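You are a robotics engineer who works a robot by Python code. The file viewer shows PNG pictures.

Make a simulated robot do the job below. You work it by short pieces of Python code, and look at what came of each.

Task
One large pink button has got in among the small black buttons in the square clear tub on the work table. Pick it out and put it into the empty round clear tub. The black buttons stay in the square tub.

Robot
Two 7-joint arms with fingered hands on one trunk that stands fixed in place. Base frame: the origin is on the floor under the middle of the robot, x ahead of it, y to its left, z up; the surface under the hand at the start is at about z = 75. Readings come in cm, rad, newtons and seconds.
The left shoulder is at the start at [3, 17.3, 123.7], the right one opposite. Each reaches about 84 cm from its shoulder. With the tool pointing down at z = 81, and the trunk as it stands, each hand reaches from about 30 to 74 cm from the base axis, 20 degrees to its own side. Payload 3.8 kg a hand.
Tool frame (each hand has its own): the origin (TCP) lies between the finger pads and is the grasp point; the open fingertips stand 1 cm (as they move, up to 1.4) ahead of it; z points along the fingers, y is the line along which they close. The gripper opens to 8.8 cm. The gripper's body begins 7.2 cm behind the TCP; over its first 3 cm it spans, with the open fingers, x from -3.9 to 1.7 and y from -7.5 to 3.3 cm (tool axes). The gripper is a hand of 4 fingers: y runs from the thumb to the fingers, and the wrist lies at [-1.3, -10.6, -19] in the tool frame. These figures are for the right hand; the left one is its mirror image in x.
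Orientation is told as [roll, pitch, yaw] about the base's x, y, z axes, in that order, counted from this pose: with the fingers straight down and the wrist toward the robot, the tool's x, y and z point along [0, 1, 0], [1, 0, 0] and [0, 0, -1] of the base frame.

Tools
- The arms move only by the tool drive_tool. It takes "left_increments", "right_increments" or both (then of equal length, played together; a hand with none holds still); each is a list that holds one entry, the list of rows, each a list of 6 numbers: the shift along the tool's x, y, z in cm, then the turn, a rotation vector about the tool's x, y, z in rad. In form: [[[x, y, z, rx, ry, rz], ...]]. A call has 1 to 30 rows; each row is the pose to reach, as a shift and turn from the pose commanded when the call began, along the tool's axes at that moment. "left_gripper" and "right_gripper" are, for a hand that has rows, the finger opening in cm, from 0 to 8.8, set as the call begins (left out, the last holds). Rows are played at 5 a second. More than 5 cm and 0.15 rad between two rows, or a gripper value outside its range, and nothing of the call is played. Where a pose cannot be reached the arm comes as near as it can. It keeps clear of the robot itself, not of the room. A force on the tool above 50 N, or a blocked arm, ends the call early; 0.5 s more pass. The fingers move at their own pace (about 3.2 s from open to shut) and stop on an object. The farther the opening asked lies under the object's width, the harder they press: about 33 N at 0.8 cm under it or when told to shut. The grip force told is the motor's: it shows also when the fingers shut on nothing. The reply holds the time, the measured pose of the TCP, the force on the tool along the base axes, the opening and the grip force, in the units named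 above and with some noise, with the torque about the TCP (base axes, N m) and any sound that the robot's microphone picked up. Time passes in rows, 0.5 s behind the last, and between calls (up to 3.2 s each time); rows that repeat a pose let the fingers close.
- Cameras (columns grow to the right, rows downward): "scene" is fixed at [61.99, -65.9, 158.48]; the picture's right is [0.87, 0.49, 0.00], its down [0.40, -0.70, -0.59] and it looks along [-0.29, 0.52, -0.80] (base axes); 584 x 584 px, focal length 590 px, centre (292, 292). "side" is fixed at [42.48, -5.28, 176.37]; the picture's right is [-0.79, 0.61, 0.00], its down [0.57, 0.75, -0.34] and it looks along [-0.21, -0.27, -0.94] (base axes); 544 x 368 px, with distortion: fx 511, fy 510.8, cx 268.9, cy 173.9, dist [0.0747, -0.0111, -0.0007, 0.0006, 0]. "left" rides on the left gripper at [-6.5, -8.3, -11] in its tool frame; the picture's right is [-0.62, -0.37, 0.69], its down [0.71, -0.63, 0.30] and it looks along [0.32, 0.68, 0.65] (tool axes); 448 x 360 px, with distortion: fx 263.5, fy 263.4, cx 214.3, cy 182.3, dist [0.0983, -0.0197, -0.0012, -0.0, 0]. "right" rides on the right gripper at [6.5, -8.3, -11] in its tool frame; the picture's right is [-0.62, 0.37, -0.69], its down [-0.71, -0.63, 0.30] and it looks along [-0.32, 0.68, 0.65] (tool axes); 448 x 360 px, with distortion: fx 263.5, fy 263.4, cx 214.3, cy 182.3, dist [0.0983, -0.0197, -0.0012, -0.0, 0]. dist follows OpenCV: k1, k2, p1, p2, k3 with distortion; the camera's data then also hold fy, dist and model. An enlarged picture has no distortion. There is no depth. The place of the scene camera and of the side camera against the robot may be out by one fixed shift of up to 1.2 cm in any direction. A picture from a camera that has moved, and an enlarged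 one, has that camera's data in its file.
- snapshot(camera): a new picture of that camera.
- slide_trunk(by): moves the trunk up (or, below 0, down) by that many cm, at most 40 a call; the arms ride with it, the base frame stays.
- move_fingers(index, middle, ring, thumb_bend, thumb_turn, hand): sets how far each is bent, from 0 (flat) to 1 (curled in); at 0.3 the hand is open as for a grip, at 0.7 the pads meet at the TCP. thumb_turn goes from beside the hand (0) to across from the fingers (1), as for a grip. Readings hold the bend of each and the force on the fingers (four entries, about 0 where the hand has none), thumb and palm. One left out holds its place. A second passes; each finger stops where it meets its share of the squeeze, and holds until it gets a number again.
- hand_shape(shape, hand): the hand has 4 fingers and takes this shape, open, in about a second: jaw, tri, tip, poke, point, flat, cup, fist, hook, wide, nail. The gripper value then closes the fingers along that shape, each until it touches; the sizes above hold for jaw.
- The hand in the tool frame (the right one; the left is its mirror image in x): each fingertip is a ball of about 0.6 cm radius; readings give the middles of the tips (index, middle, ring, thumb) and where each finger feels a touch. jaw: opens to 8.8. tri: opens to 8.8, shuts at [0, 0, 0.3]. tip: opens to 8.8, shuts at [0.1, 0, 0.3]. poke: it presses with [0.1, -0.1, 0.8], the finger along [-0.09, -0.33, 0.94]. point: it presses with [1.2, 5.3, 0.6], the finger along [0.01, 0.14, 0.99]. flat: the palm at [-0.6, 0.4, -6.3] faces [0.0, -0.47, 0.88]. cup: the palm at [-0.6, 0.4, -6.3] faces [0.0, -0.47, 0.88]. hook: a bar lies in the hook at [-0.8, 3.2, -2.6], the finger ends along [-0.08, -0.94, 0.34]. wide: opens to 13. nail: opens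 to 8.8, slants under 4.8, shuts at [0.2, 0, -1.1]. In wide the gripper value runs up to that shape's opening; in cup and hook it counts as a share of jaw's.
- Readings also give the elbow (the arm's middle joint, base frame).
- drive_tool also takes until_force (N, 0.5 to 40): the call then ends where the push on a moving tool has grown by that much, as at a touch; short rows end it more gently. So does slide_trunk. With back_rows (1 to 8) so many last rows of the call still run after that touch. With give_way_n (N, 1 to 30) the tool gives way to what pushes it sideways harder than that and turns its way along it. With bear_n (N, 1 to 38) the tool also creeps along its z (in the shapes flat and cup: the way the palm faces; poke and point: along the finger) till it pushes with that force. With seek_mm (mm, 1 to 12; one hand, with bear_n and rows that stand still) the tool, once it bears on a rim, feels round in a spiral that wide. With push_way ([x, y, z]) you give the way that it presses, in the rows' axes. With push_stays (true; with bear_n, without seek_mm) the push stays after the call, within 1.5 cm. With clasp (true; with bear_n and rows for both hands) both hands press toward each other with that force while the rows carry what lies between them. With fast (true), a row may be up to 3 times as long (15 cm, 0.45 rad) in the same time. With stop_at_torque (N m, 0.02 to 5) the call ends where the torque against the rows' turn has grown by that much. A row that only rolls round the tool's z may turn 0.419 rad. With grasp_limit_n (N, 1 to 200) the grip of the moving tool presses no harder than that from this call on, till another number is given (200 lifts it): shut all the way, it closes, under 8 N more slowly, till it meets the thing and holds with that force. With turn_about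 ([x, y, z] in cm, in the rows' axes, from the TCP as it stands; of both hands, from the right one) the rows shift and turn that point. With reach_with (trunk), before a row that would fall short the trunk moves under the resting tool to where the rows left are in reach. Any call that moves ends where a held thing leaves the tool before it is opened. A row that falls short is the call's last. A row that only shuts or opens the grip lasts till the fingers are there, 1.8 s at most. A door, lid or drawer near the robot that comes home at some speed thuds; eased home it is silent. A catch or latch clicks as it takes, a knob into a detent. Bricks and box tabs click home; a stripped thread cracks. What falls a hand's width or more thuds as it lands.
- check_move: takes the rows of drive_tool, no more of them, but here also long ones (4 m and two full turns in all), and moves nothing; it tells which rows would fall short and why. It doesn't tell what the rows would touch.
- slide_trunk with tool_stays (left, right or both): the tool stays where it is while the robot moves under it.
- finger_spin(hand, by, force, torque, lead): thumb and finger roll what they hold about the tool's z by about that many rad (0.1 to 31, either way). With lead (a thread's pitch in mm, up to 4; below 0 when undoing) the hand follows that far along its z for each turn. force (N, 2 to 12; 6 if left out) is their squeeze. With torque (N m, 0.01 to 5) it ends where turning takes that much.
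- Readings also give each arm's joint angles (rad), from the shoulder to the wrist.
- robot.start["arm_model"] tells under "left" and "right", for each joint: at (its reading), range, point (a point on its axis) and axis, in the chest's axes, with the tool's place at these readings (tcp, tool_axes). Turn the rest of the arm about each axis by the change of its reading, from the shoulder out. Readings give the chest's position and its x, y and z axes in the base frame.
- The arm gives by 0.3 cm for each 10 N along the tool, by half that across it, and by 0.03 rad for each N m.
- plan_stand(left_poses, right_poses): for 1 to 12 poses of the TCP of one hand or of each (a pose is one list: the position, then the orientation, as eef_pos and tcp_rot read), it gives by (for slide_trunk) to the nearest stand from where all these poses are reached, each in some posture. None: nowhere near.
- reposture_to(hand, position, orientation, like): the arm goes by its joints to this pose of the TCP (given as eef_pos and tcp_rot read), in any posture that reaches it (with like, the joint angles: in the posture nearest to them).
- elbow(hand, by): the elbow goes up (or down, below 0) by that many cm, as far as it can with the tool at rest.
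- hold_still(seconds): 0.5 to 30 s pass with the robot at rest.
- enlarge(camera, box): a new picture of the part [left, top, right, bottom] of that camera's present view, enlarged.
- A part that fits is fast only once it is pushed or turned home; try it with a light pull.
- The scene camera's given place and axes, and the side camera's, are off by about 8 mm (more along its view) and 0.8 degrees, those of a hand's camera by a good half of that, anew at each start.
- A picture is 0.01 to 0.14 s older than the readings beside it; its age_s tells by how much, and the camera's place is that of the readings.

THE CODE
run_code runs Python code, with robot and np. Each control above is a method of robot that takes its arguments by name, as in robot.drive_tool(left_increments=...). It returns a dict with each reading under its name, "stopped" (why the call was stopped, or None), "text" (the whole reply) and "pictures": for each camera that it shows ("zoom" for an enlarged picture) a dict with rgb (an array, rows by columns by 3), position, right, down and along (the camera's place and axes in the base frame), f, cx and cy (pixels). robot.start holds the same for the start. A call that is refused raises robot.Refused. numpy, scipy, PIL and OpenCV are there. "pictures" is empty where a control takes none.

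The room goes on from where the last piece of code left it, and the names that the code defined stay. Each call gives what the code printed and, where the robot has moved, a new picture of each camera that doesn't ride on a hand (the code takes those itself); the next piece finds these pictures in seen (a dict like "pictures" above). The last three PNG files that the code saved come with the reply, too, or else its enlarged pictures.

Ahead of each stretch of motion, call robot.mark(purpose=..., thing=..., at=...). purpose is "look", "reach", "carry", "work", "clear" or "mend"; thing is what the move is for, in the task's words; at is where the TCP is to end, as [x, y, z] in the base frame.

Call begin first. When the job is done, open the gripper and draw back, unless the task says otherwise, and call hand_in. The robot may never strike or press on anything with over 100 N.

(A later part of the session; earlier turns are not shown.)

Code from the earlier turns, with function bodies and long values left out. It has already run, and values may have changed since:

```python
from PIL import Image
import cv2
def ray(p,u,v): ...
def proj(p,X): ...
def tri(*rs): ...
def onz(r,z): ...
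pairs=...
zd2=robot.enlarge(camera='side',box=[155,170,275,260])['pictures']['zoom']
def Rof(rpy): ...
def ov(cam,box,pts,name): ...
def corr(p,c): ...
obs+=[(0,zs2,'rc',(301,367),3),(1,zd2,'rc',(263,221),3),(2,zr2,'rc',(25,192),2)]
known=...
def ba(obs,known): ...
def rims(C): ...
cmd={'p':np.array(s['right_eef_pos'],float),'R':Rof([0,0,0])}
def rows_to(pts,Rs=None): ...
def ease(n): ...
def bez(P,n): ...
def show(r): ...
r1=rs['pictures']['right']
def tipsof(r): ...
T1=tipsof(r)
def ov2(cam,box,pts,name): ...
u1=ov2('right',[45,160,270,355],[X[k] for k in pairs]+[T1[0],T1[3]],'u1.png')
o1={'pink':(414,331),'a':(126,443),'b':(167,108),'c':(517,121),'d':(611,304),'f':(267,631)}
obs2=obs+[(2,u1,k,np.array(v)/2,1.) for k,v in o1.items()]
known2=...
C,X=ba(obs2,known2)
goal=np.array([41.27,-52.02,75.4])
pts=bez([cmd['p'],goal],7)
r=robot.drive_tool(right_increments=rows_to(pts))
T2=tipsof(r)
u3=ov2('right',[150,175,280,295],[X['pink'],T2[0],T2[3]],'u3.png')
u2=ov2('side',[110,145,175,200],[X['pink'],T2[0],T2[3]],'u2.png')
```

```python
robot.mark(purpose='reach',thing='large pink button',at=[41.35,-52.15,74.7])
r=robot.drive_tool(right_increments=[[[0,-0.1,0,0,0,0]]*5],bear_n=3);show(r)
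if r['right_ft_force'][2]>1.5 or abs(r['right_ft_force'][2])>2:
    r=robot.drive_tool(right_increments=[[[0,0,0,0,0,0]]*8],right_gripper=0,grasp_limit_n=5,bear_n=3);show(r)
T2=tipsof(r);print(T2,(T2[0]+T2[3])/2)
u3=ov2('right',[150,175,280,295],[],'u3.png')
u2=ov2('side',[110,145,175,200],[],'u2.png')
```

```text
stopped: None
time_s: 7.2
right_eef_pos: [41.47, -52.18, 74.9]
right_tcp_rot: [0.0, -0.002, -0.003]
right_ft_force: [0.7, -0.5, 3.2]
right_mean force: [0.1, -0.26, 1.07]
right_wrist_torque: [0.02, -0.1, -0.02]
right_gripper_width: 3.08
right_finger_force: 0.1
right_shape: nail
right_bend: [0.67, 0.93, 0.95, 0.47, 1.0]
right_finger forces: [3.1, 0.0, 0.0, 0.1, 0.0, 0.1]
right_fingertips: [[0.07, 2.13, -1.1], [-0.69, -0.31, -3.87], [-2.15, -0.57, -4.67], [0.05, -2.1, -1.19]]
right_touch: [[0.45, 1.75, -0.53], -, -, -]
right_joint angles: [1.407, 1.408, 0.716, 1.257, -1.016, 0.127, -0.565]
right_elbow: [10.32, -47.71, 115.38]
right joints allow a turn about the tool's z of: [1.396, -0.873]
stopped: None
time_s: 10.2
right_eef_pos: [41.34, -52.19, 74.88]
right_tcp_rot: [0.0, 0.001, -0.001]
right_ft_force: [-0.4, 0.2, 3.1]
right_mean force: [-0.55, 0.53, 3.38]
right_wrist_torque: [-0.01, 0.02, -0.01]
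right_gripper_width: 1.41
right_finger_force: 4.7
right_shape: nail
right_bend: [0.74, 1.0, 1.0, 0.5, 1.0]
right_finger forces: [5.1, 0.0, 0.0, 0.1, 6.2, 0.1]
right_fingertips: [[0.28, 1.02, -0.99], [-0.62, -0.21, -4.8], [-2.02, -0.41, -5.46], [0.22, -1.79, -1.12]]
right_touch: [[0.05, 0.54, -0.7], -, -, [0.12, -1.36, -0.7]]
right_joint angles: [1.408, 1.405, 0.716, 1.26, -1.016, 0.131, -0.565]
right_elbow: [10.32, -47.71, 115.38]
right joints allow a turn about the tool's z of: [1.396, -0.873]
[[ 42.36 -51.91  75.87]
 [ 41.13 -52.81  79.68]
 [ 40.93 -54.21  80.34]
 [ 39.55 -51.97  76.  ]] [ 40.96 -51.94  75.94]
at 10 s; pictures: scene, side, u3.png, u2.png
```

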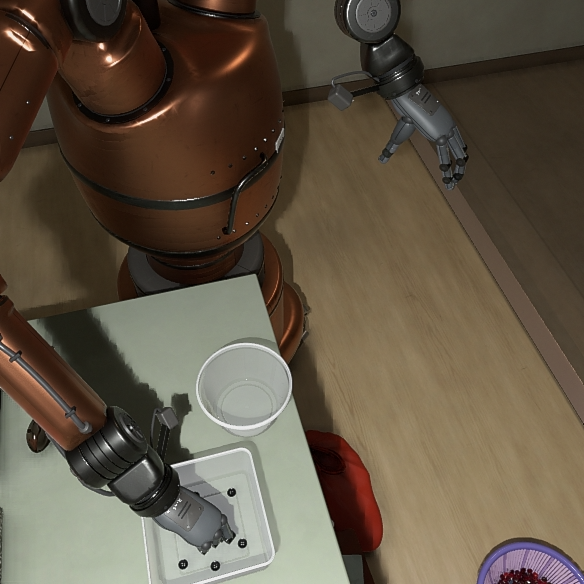

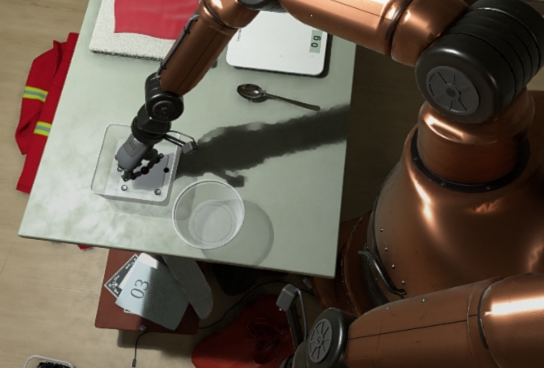

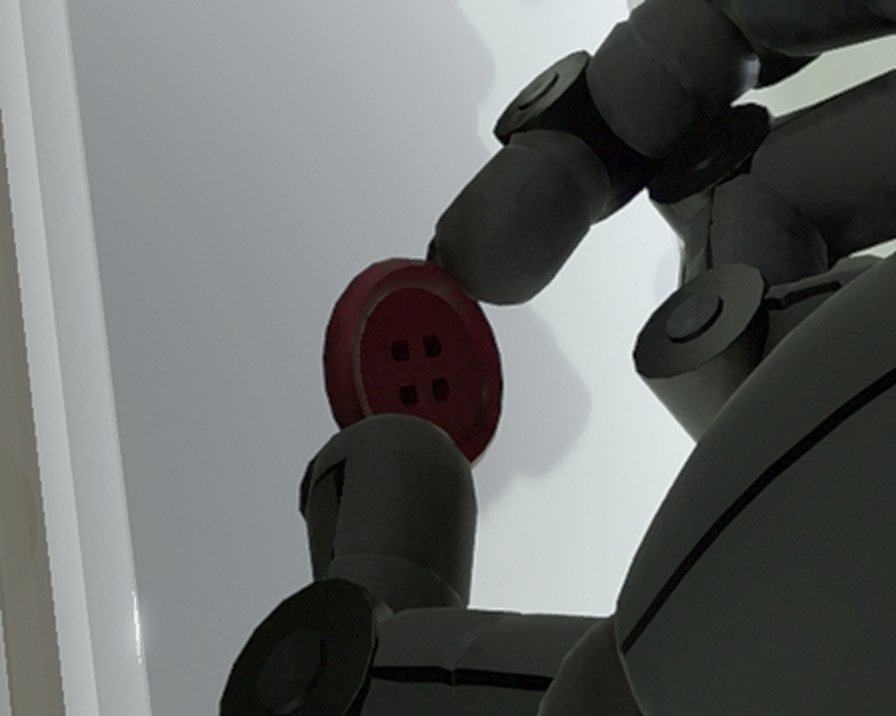

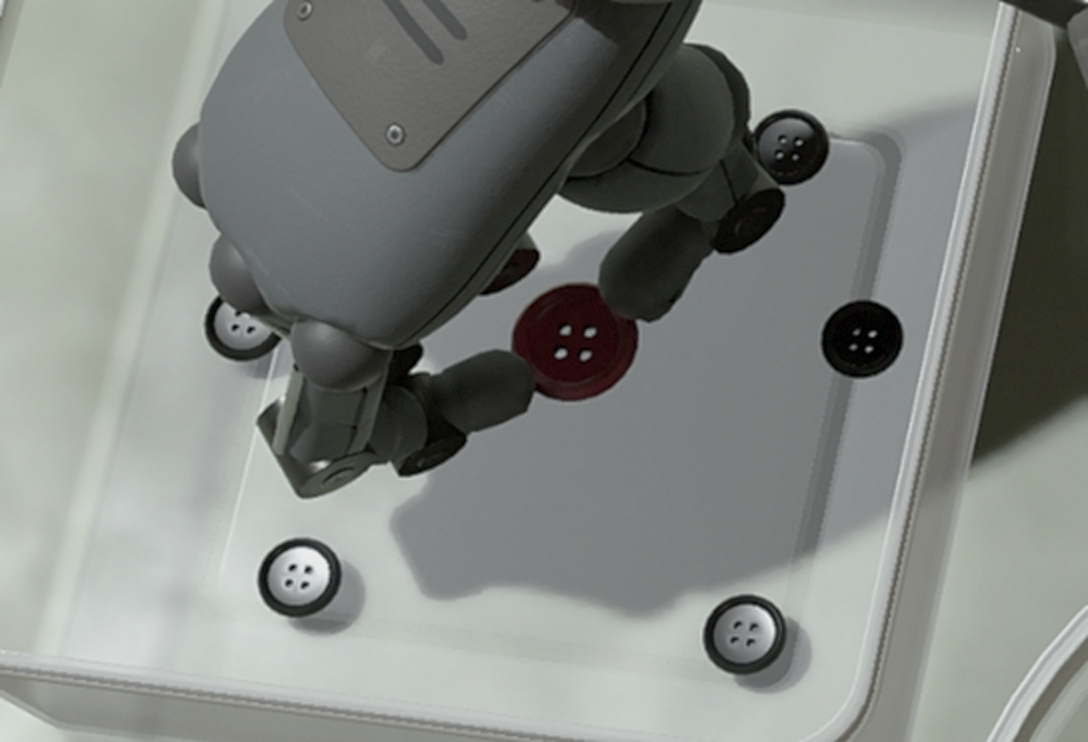

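```python
robot.mark(purpose='carry',thing='large pink button',at=[41.35,-52.15,79.6])
r=robot.drive_tool(right_increments=[[[0,0,-0.8*i,0,0,0] for i in range(1,7)]]);show(r)
u3=ov2('right',[130,165,280,305],[],'u3.png')
u2=ov2('side',[100,135,175,200],[],'u2.png')
```

```text
stopped: None
time_s: 11.9
right_eef_pos: [41.31, -52.02, 79.64]
right_tcp_rot: [0.0, 0.0, -0.001]
right_ft_force: [-0.6, -0.5, 0.5]
right_wrist_torque: [0.01, 0.0, -0.03]
right_gripper_width: 1.48
right_finger_force: 4.7
right_shape: nail
right_bend: [0.74, 1.0, 1.0, 0.5, 1.0]
right_finger forces: [4.0, 0.0, 0.2, 0.0, 4.1, 0.0]
right_fingertips: [[0.31, 0.86, -0.95], [-0.62, -0.21, -4.8], [-2.02, -0.41, -5.46], [0.21, -1.76, -1.18]]
right_touch: [[0.07, 0.56, -0.67], -, -, [0.14, -1.42, -0.54]]
right_joint angles: [1.386, 1.237, 0.646, 1.408, -0.97, 0.084, -0.476]
right_elbow: [10.76, -48.79, 120.72]
right joints allow a turn about the tool's z of: [1.396, -1.047]
at 12 s; pictures: scene, side, u3.png, u2.png
```

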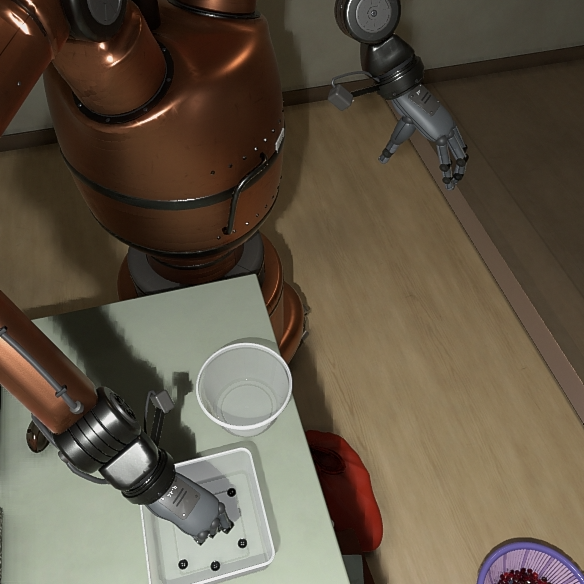

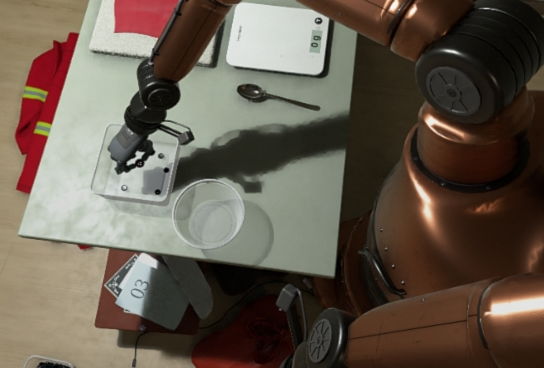

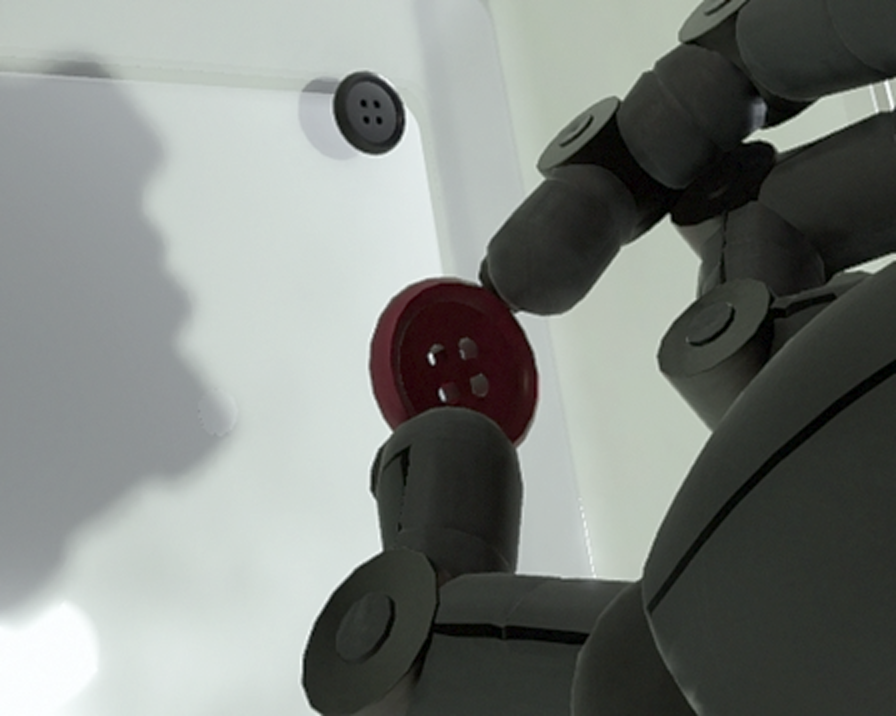

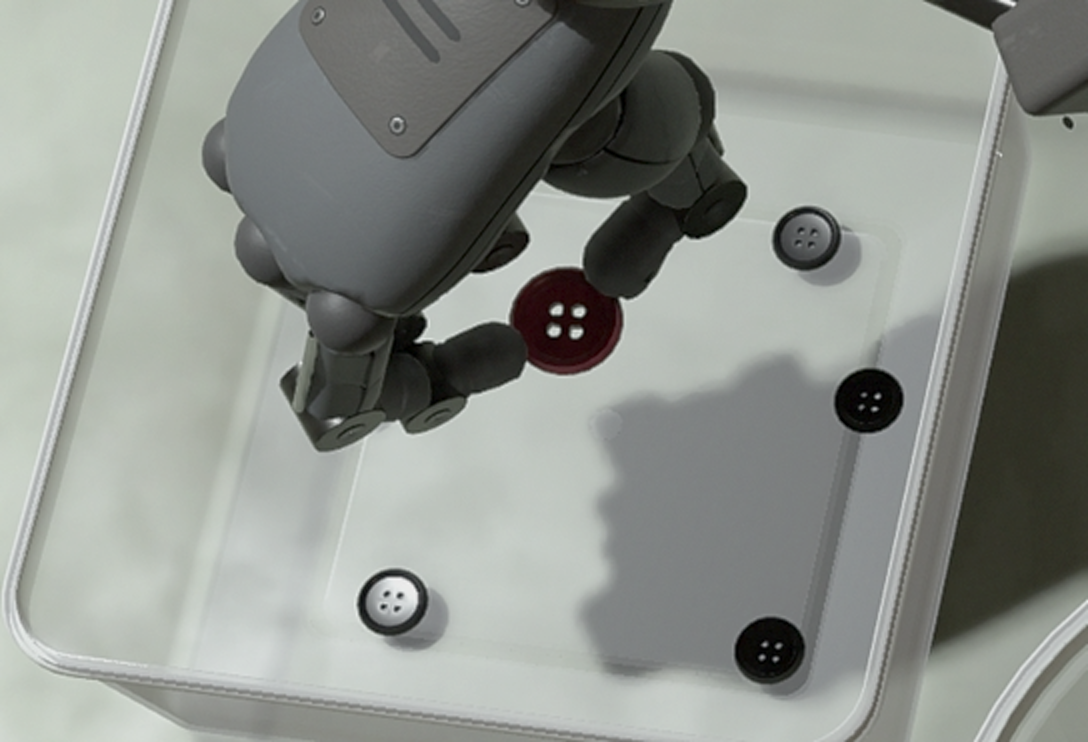

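```python
q=corr(u2,C[1]);qr=corr(u3,C[2]);tcp=np.array(r['right_eef_pos'])
print('thumb joint',tri(ray(q,726/2,212/2),ray(qr,365/2,625/2))[0]-tcp)
print('index dip',tri(ray(q,437/2,415/2),ray(qr,577/2,132/2))[0]-tcp)
print('index pip',tri(ray(q,353/2,430/2),ray(qr,718/2,10/2))[0]-tcp)
for n,u,dz in[('pip',(281,382),3),('pip',(320,450),3),('th',(746,188),2.5),('th',(700,70),5.5),('mcp ring',(203,155),7),('mcp mid',(235,245),7),('mcp idx',(320,335),7)]:
    print(n,onz(ray(q,u[0]/2,u[1]/2),tcp[2]+dz)-tcp)
p=corr(zd2,C[1])
print('floor',[np.linalg.norm(onz(ray(p,*u),75.1)[:2]-X['rc'][:2]) for u in[(168,215),(262,126),(358,220),(187,220)]])
print('rim in',[np.linalg.norm(onz(ray(p,*u),82.3)[:2]-X['rc'][:2]) for u in[(106,182),(245,50),(385,182)]])
v=ov2('scene',[90,385,290,584],[],'v.png')
rs=robot.snapshot(camera='right');Image.fromarray(rs['pictures']['right']['rgb']).save('r1.png')
```

```text
thumb joint [-3.71  0.92  2.17]
index dip [2.34 0.73 1.44]
index pip [3.61 0.81 2.98]
pip [ 4.13 -0.68  3.  ]
pip [4.25 0.79 3.  ]
th [-4.21  0.93  2.5 ]
th [-4.62  0.07  5.5 ]
mcp ring [ 2.9  -2.94  7.  ]
mcp mid [ 3.32 -1.23  7.  ]
mcp idx [3.05 1.01 7.  ]
floor [np.float64(4.6623550111348155), np.float64(4.850933936031312), np.float64(4.752050877638921), np.float64(3.7015221356560932)]
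rim in [np.float64(6.4024184789946155), np.float64(6.394328689981159), np.float64(6.495104544640833)]
at 12 s; pictures: v.png, r1.png
```

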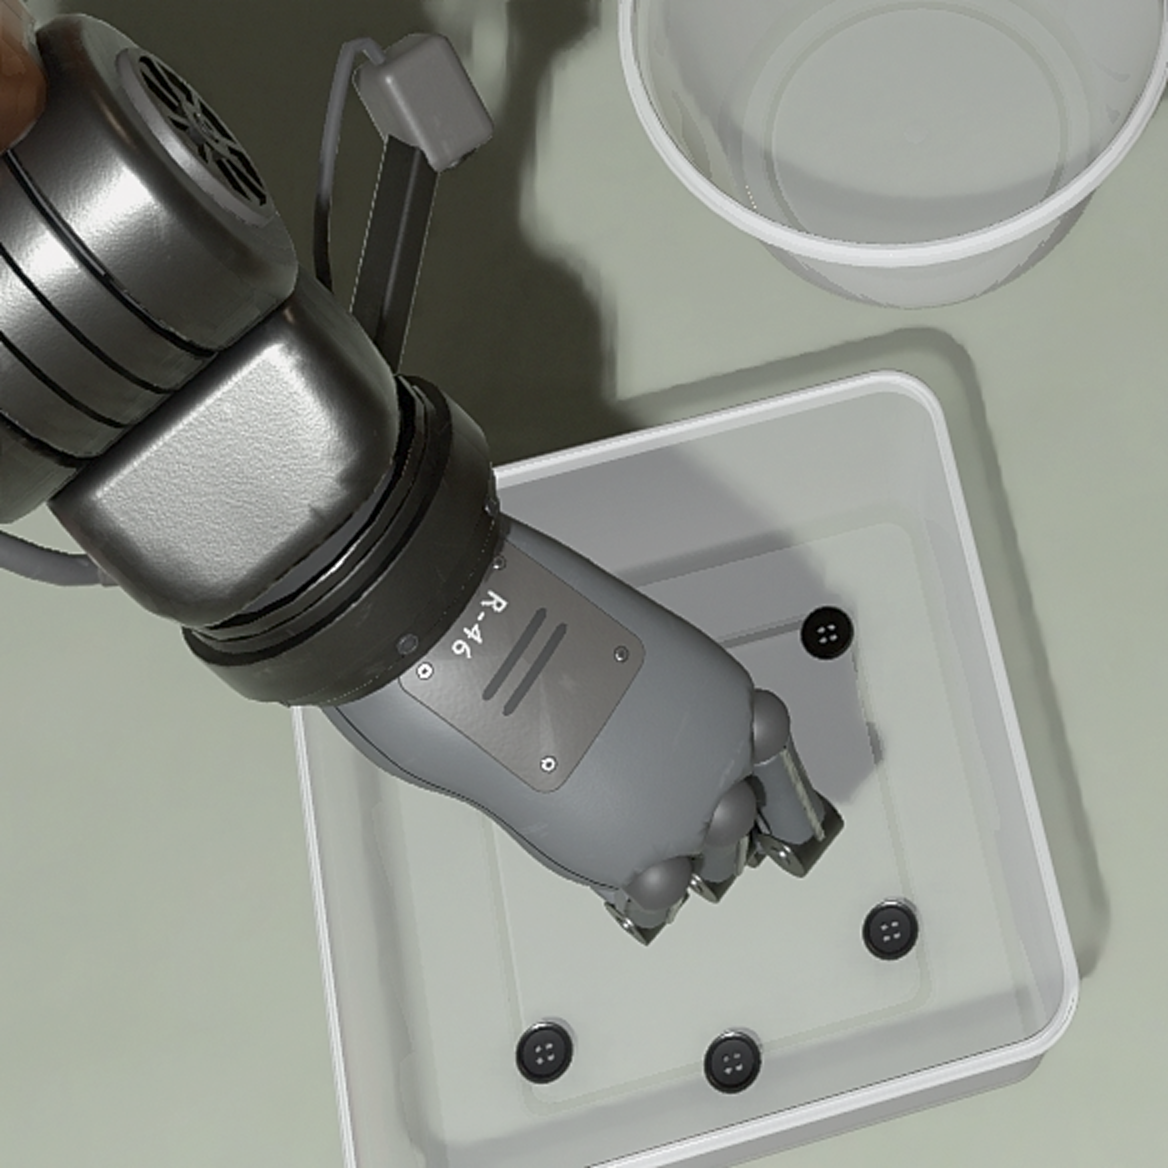

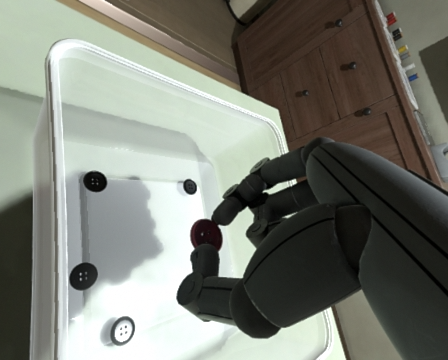

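```python
cmd['p']=np.array([41.17,-52.02,79.6])
goal=np.array([36.27,-34.05,78.3])
pts=bez([cmd['p'],[41.17,-52,86],[41,-51,88],[36.3,-34.3,89],[36.27,-34.05,87],goal],25)
bad=[p for p in pts if p[2]<84.3 and np.linalg.norm(p[:2]-goal[:2])>2.0 and np.linalg.norm(p[:2]-cmd['p'][:2])>2.5]
print(pts,bad);assert not bad
robot.mark(purpose='carry',thing='large pink button',at=[36.4,-34.1,75.25])
r=robot.drive_tool(right_increments=rows_to(pts));cmd['p']=pts[-1];show(r)
rs=robot.snapshot(camera='right');r2=rs['pictures']['right'];Image.fromarray(r2['rgb']).resize((896,720)).save('r1.png')
u2=ov2('side',[160,160,270,260],[X['rc']],'u2.png')
v=ov2('scene',[160,300,310,450],[],'v.png')
```

```text
[[ 41.17 -52.02  79.74]
 [ 41.17 -52.01  80.13]
 [ 41.17 -51.99  80.77]
 [ 41.15 -51.92  81.61]
 [ 41.1  -51.73  82.63]
 [ 40.99 -51.28  83.74]
 [ 40.77 -50.47  84.8 ]
 [ 40.46 -49.31  85.67]
 [ 40.09 -47.93  86.33]
 [ 39.67 -46.39  86.8 ]
 [ 39.22 -44.77  87.11]
 [ 38.76 -43.09  87.27]
 [ 38.29 -41.39  87.27]
 [ 37.83 -39.71  87.11]
 [ 37.38 -38.1   86.73]
 [ 36.98 -36.63  86.08]
 [ 36.65 -35.45  85.09]
 [ 36.44 -34.69  83.84]
 [ 36.34 -34.3   82.55]
 [ 36.29 -34.14  81.35]
 [ 36.28 -34.08  80.32]
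 [ 36.27 -34.06  79.47]
 [ 36.27 -34.05  78.83]
 [ 36.27 -34.05  78.44]
 [ 36.27 -34.05  78.3 ]] []
stopped: None
time_s: 17.1
right_eef_pos: [36.41, -34.08, 78.48]
right_tcp_rot: [0.0, 0.0, -0.001]
right_ft_force: [1.1, 0.5, 0.5]
right_wrist_torque: [0.0, -0.03, 0.0]
right_gripper_width: 1.47
right_finger_force: 4.7
right_shape: nail
right_bend: [0.74, 1.0, 1.0, 0.5, 1.0]
right_finger forces: [4.2, 0.0, 0.0, 0.0, 4.3, 0.1]
right_fingertips: [[0.29, 0.9, -1.12], [-0.62, -0.21, -4.8], [-2.02, -0.41, -5.46], [0.09, -1.87, -1.07]]
right_touch: [[0.12, 0.49, -0.6], -, -, [0.31, -1.5, -0.5]]
right_joint angles: [0.873, 1.112, 0.023, 2.012, -0.422, -0.696, -0.562]
right_elbow: [22.44, -42.99, 126.3]
right joints allow a turn about the tool's z of: [6.283, -0.524]
u2.png [525.96 470.4 ]
at 17 s; pictures: scene, side, r1.png, u2.png, v.png
```

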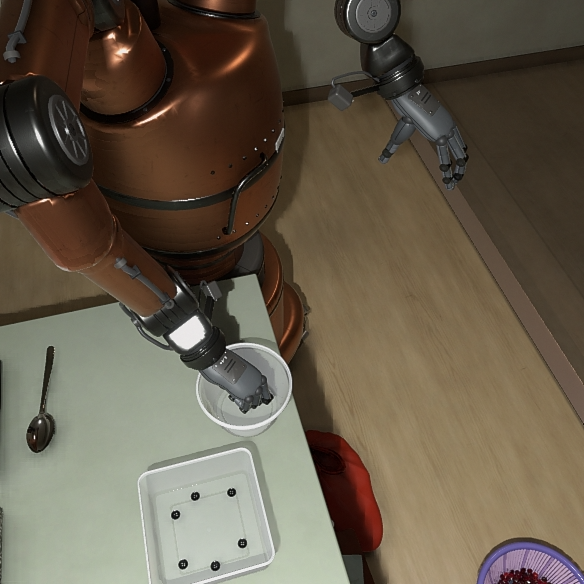

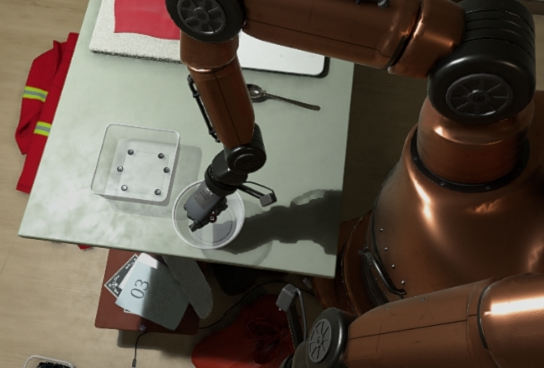

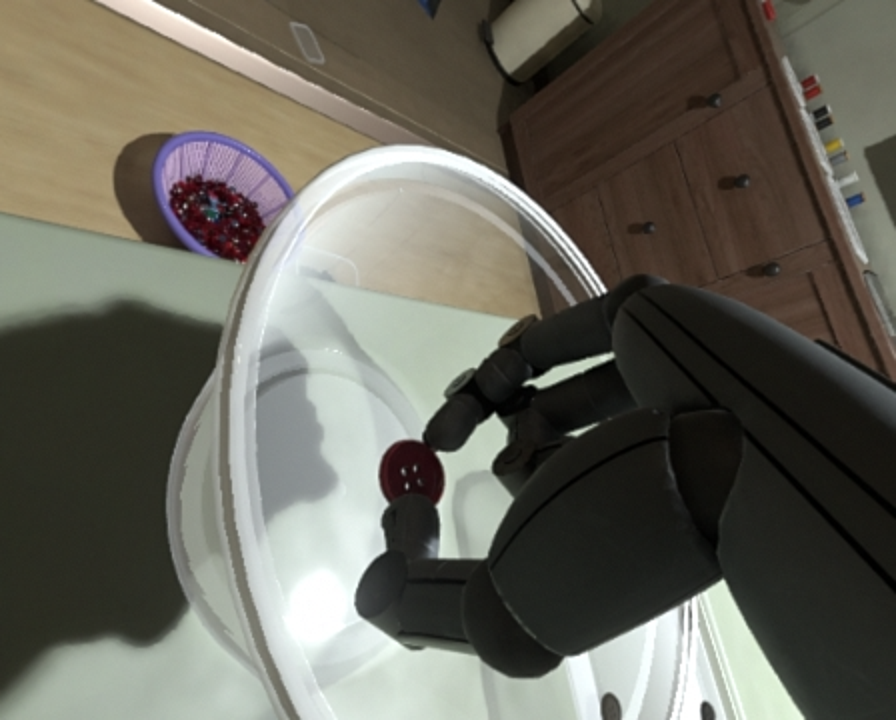

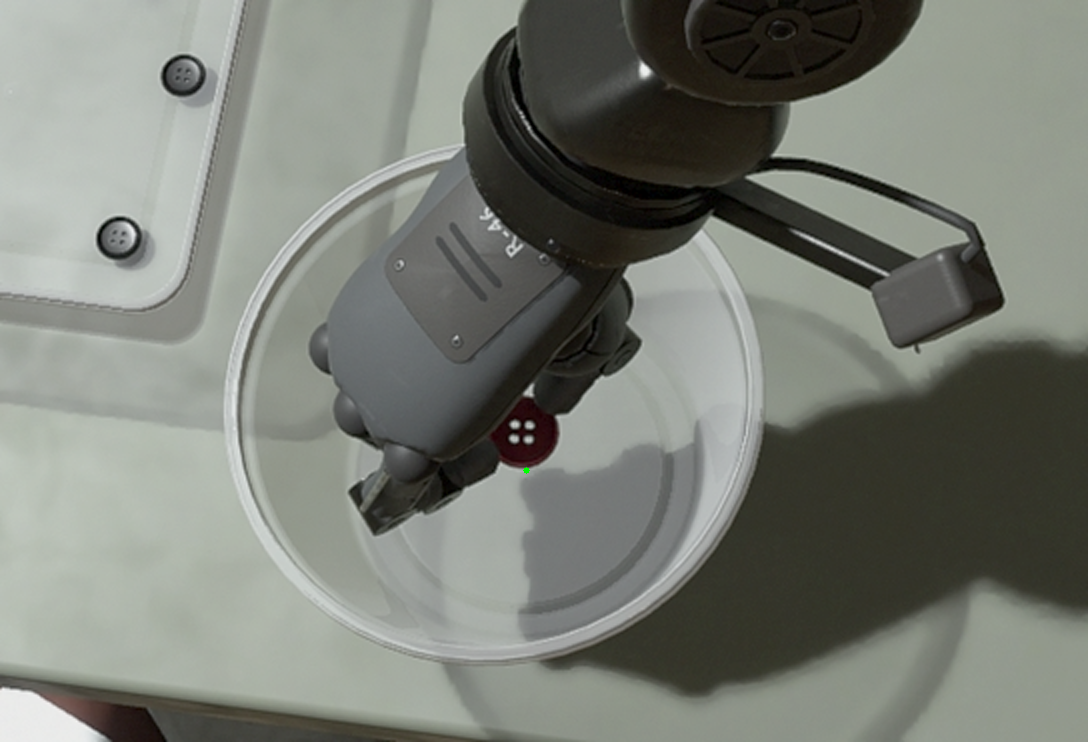

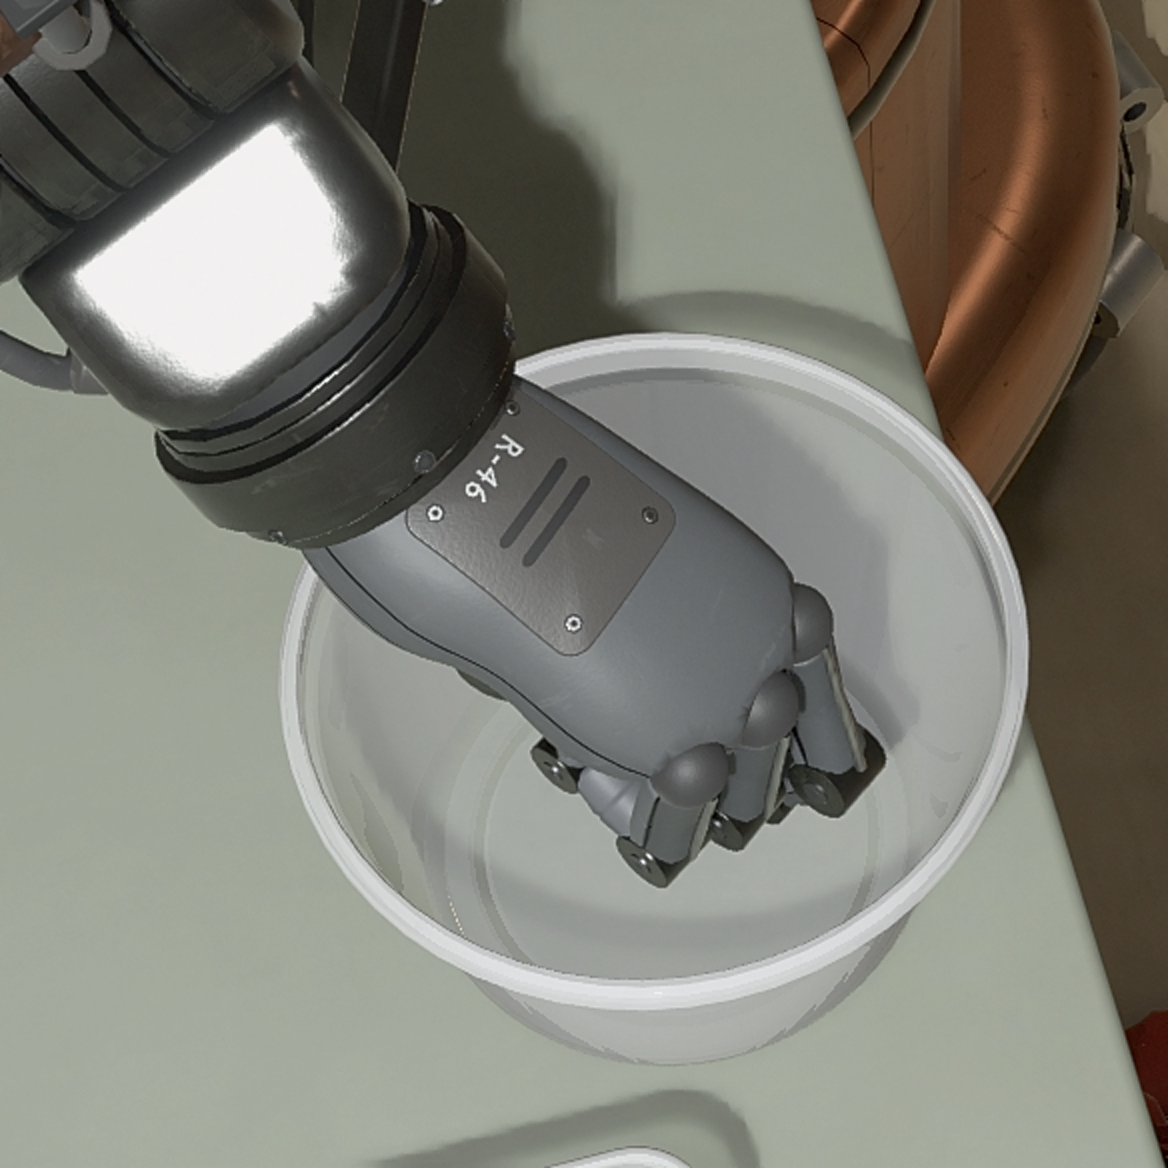

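```python
goal=np.array([36.27,-34.05,75.05])
pts=bez([cmd['p'],goal],8)
r=robot.drive_tool(right_increments=rows_to(pts),until_force=2.5);cmd['p']=pts[-1];show(r)
if r['right_eef_pos'][2]<76:
    robot.mark(purpose='clear',thing='large pink button',at=[float(a) for a in r['right_eef_pos']])
    r=robot.drive_tool(right_increments=[[[0,0,0,0,0,0]]],right_gripper=2.7);show(r)
rs=robot.snapshot(camera='right');r2=rs['pictures']['right'];Image.fromarray(r2['rgb']).resize((896,720)).save('r1.png')
u2=ov2('side',[160,160,270,260],[X['rc']],'u2.png')
```

```text
stopped: None
time_s: 19.1
right_eef_pos: [36.46, -34.12, 75.15]
right_tcp_rot: [0.0, 0.0, -0.001]
right_ft_force: [-0.1, -1.3, -0.1]
right_wrist_torque: [0.01, -0.02, 0.01]
right_gripper_width: 1.57
right_finger_force: 5.0
right_shape: nail
right_bend: [0.74, 1.0, 1.0, 0.5, 1.0]
right_finger forces: [4.2, 0.0, 0.1, 0.0, 4.4, 0.0]
right_fingertips: [[0.29, 0.9, -1.12], [-0.62, -0.21, -4.8], [-2.02, -0.41, -5.46], [0.07, -1.83, -1.26]]
right_touch: [[0.02, 0.48, -0.59], -, -, [0.06, -1.36, -0.63]]
right_joint angles: [0.885, 1.208, 0.017, 1.916, -0.443, -0.7, -0.557]
right_elbow: [23.17, -43.07, 122.64]
right joints allow a turn about the tool's z of: [5.585, -0.524]
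stopped: None
time_s: 20.4
right_eef_pos: [36.45, -34.1, 75.15]
right_tcp_rot: [0.0, 0.0, -0.001]
right_ft_force: [1.2, 0.1, 0.2]
right_mean force: [0.22, -0.09, 0.17]
right_wrist_torque: [0.01, 0.0, -0.02]
right_gripper_width: 2.71
right_finger_force: 0.0
right_shape: nail
right_bend: [0.7, 0.94, 0.96, 0.5, 1.0]
right_finger forces: [0.1, 0.0, 0.0, 0.0, 0.0, 0.0]
right_fingertips: [[0.19, 1.9, -1.07], [-0.76, -0.3, -3.97], [-2.19, -0.57, -4.73], [0.03, -1.97, -1.09]]
right_joint angles: [0.885, 1.208, 0.017, 1.916, -0.443, -0.7, -0.557]
right_elbow: [23.17, -43.07, 122.64]
right joints allow a turn about the tool's z of: [5.585, -0.524]
u2.png [525.96 470.4 ]
at 20 s; pictures: scene, side, r1.png, u2.png
```

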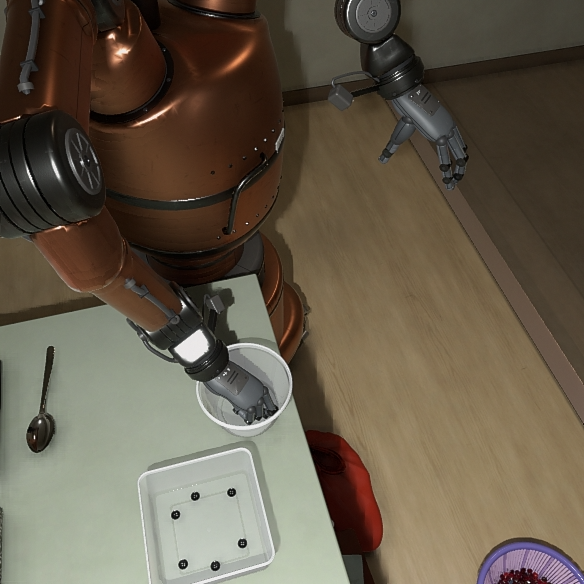

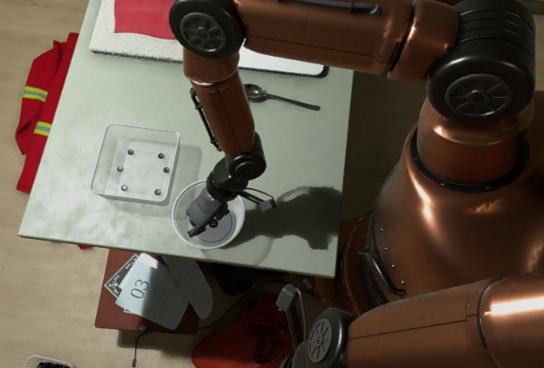

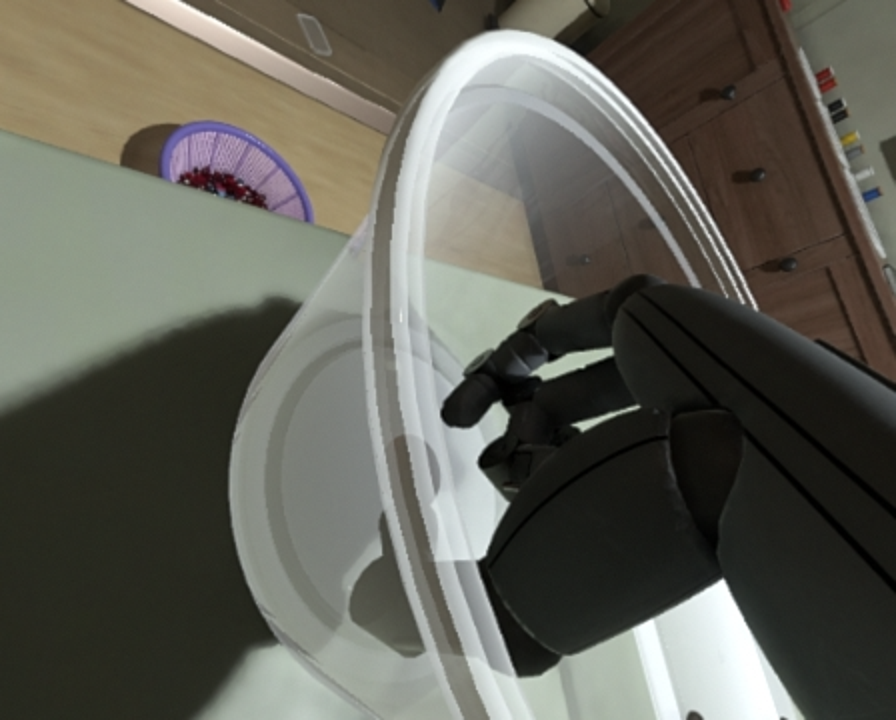

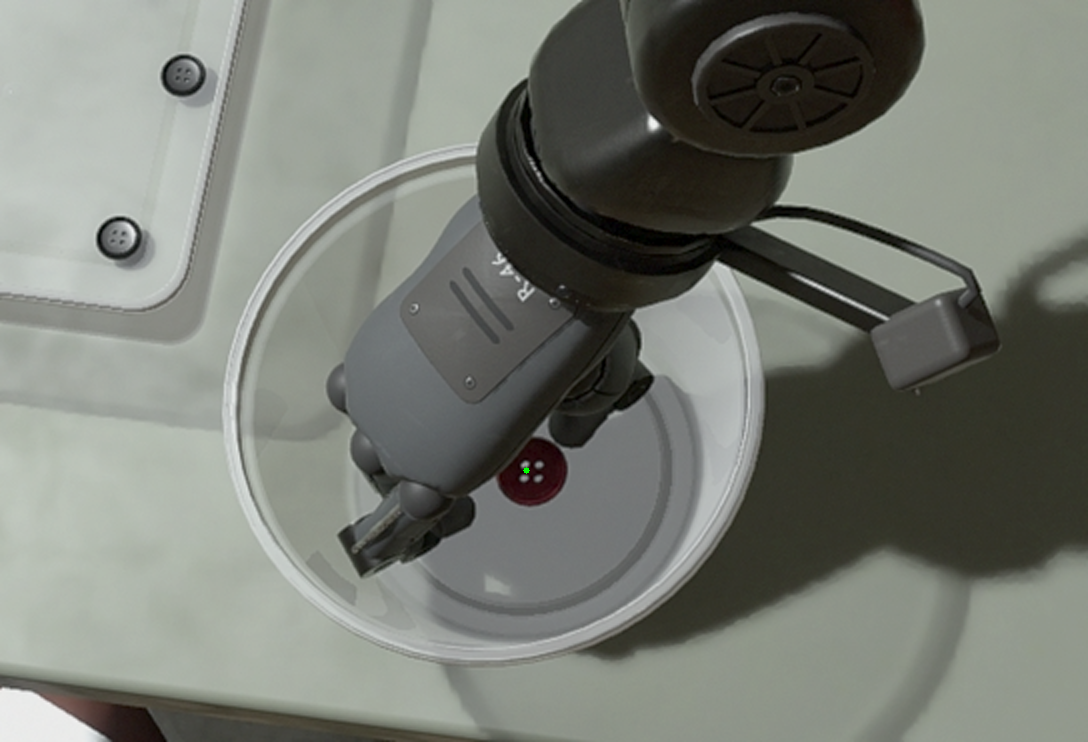

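```python
robot.mark(purpose='clear',thing='large pink button',at=[35,-39,103])
pts=np.array([cmd['p']+[0,0,d] for d in (0.5,1.8,3.6,5.6,7.6)])
r=robot.drive_tool(right_increments=rows_to(pts));cmd['p']=pts[-1];print(r['stopped'],r['right_eef_pos'])
pts=bez([cmd['p'],cmd['p']+[0,0,11],[35,-39,103]],10)
r=robot.drive_tool(right_increments=rows_to(pts),right_gripper=8.8);cmd['p']=pts[-1];show(r)
u2=ov2('side',[75,110,265,260],[],'u2.png')
v=ov2('scene',[95,330,345,584],[],'v.png')
```

```text
None [36.5, -34.13, 82.65]
stopped: None
time_s: 24.2
right_eef_pos: [35.02, -39.03, 103.05]
right_tcp_rot: [0.0, 0.001, -0.001]
right_ft_force: [-0.4, 1.0, 0.0]
right_wrist_torque: [0.0, 0.0, 0.02]
right_gripper_width: 8.23
right_finger_force: 0.1
right_shape: nail
right_bend: [0.31, 0.93, 0.95, 0.3, 0.97]
right_finger forces: [0.0, 0.0, 0.0, 0.0, 0.0, 0.0]
right_fingertips: [[-0.01, 4.95, 0.22], [-0.69, -0.31, -3.89], [-2.19, -0.57, -4.73], [0.01, -5.0, 0.13]]
right_joint angles: [1.168, 0.307, 0.41, 2.313, -0.794, -0.187, -0.103]
right_elbow: [9.35, -38.19, 148.05]
right joints allow a turn about the tool's z of: [6.283, 0.0]
at 24 s; pictures: scene, side, u2.png, v.png
```

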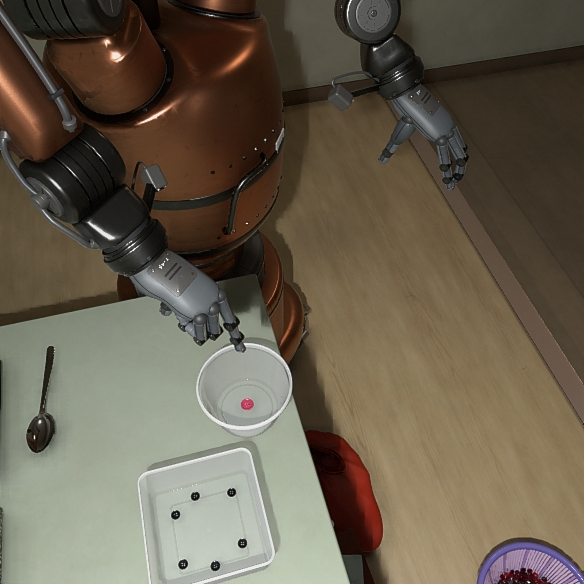

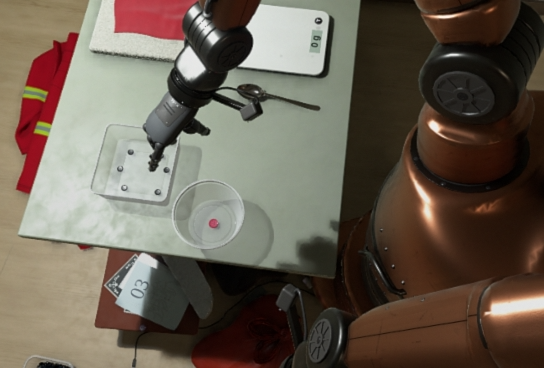

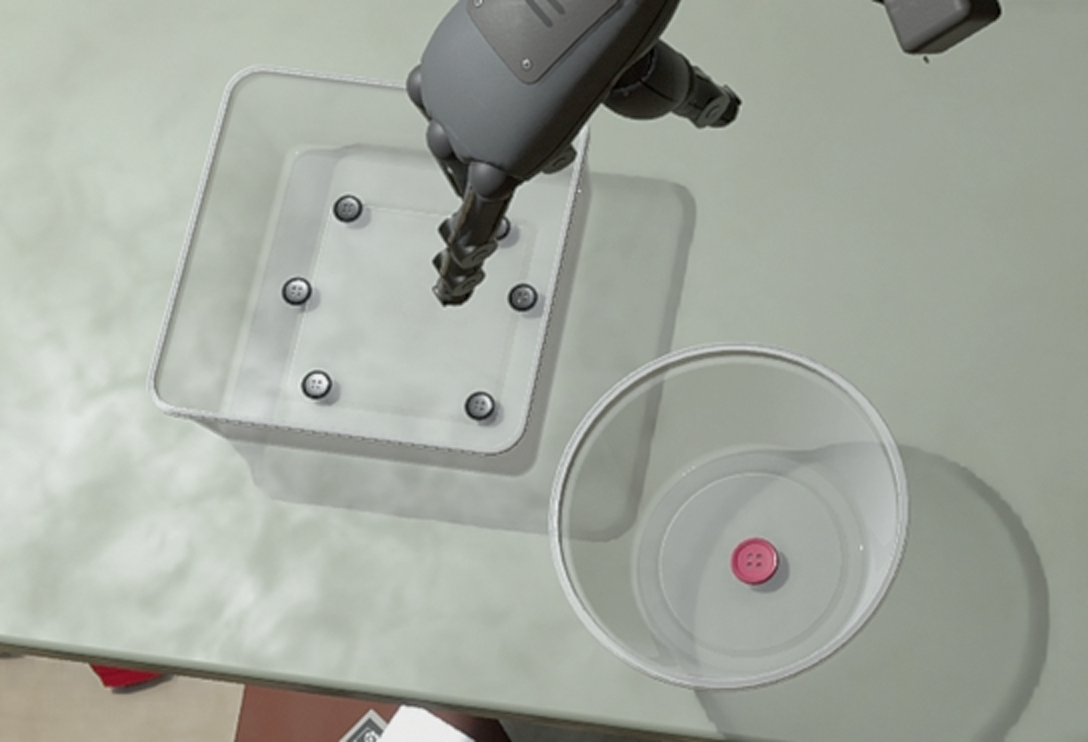

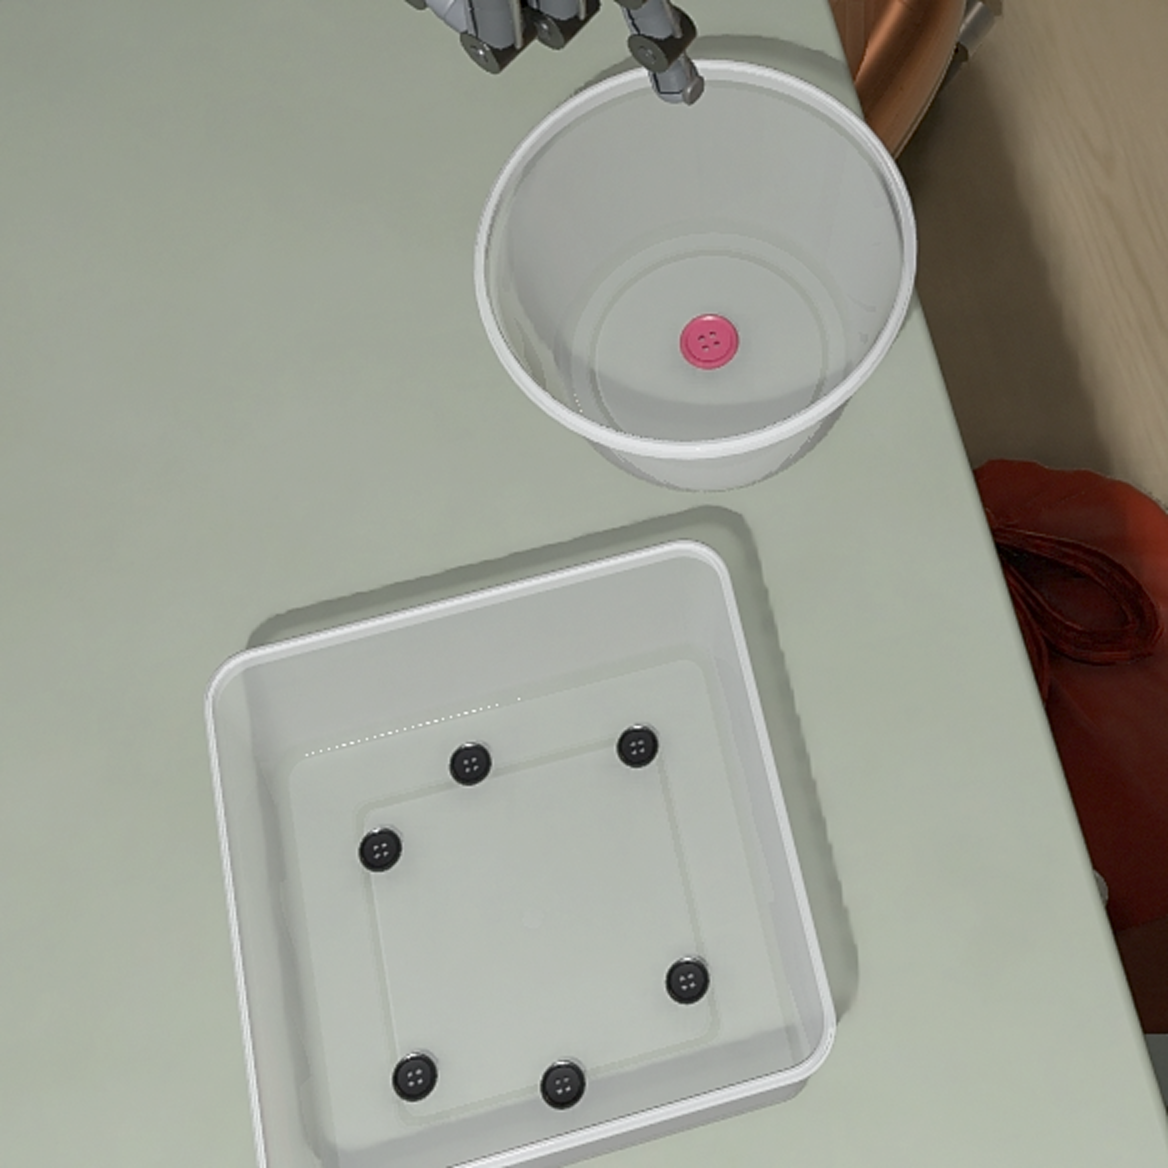

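Request:
hand_in()

```text
Handed in.
```

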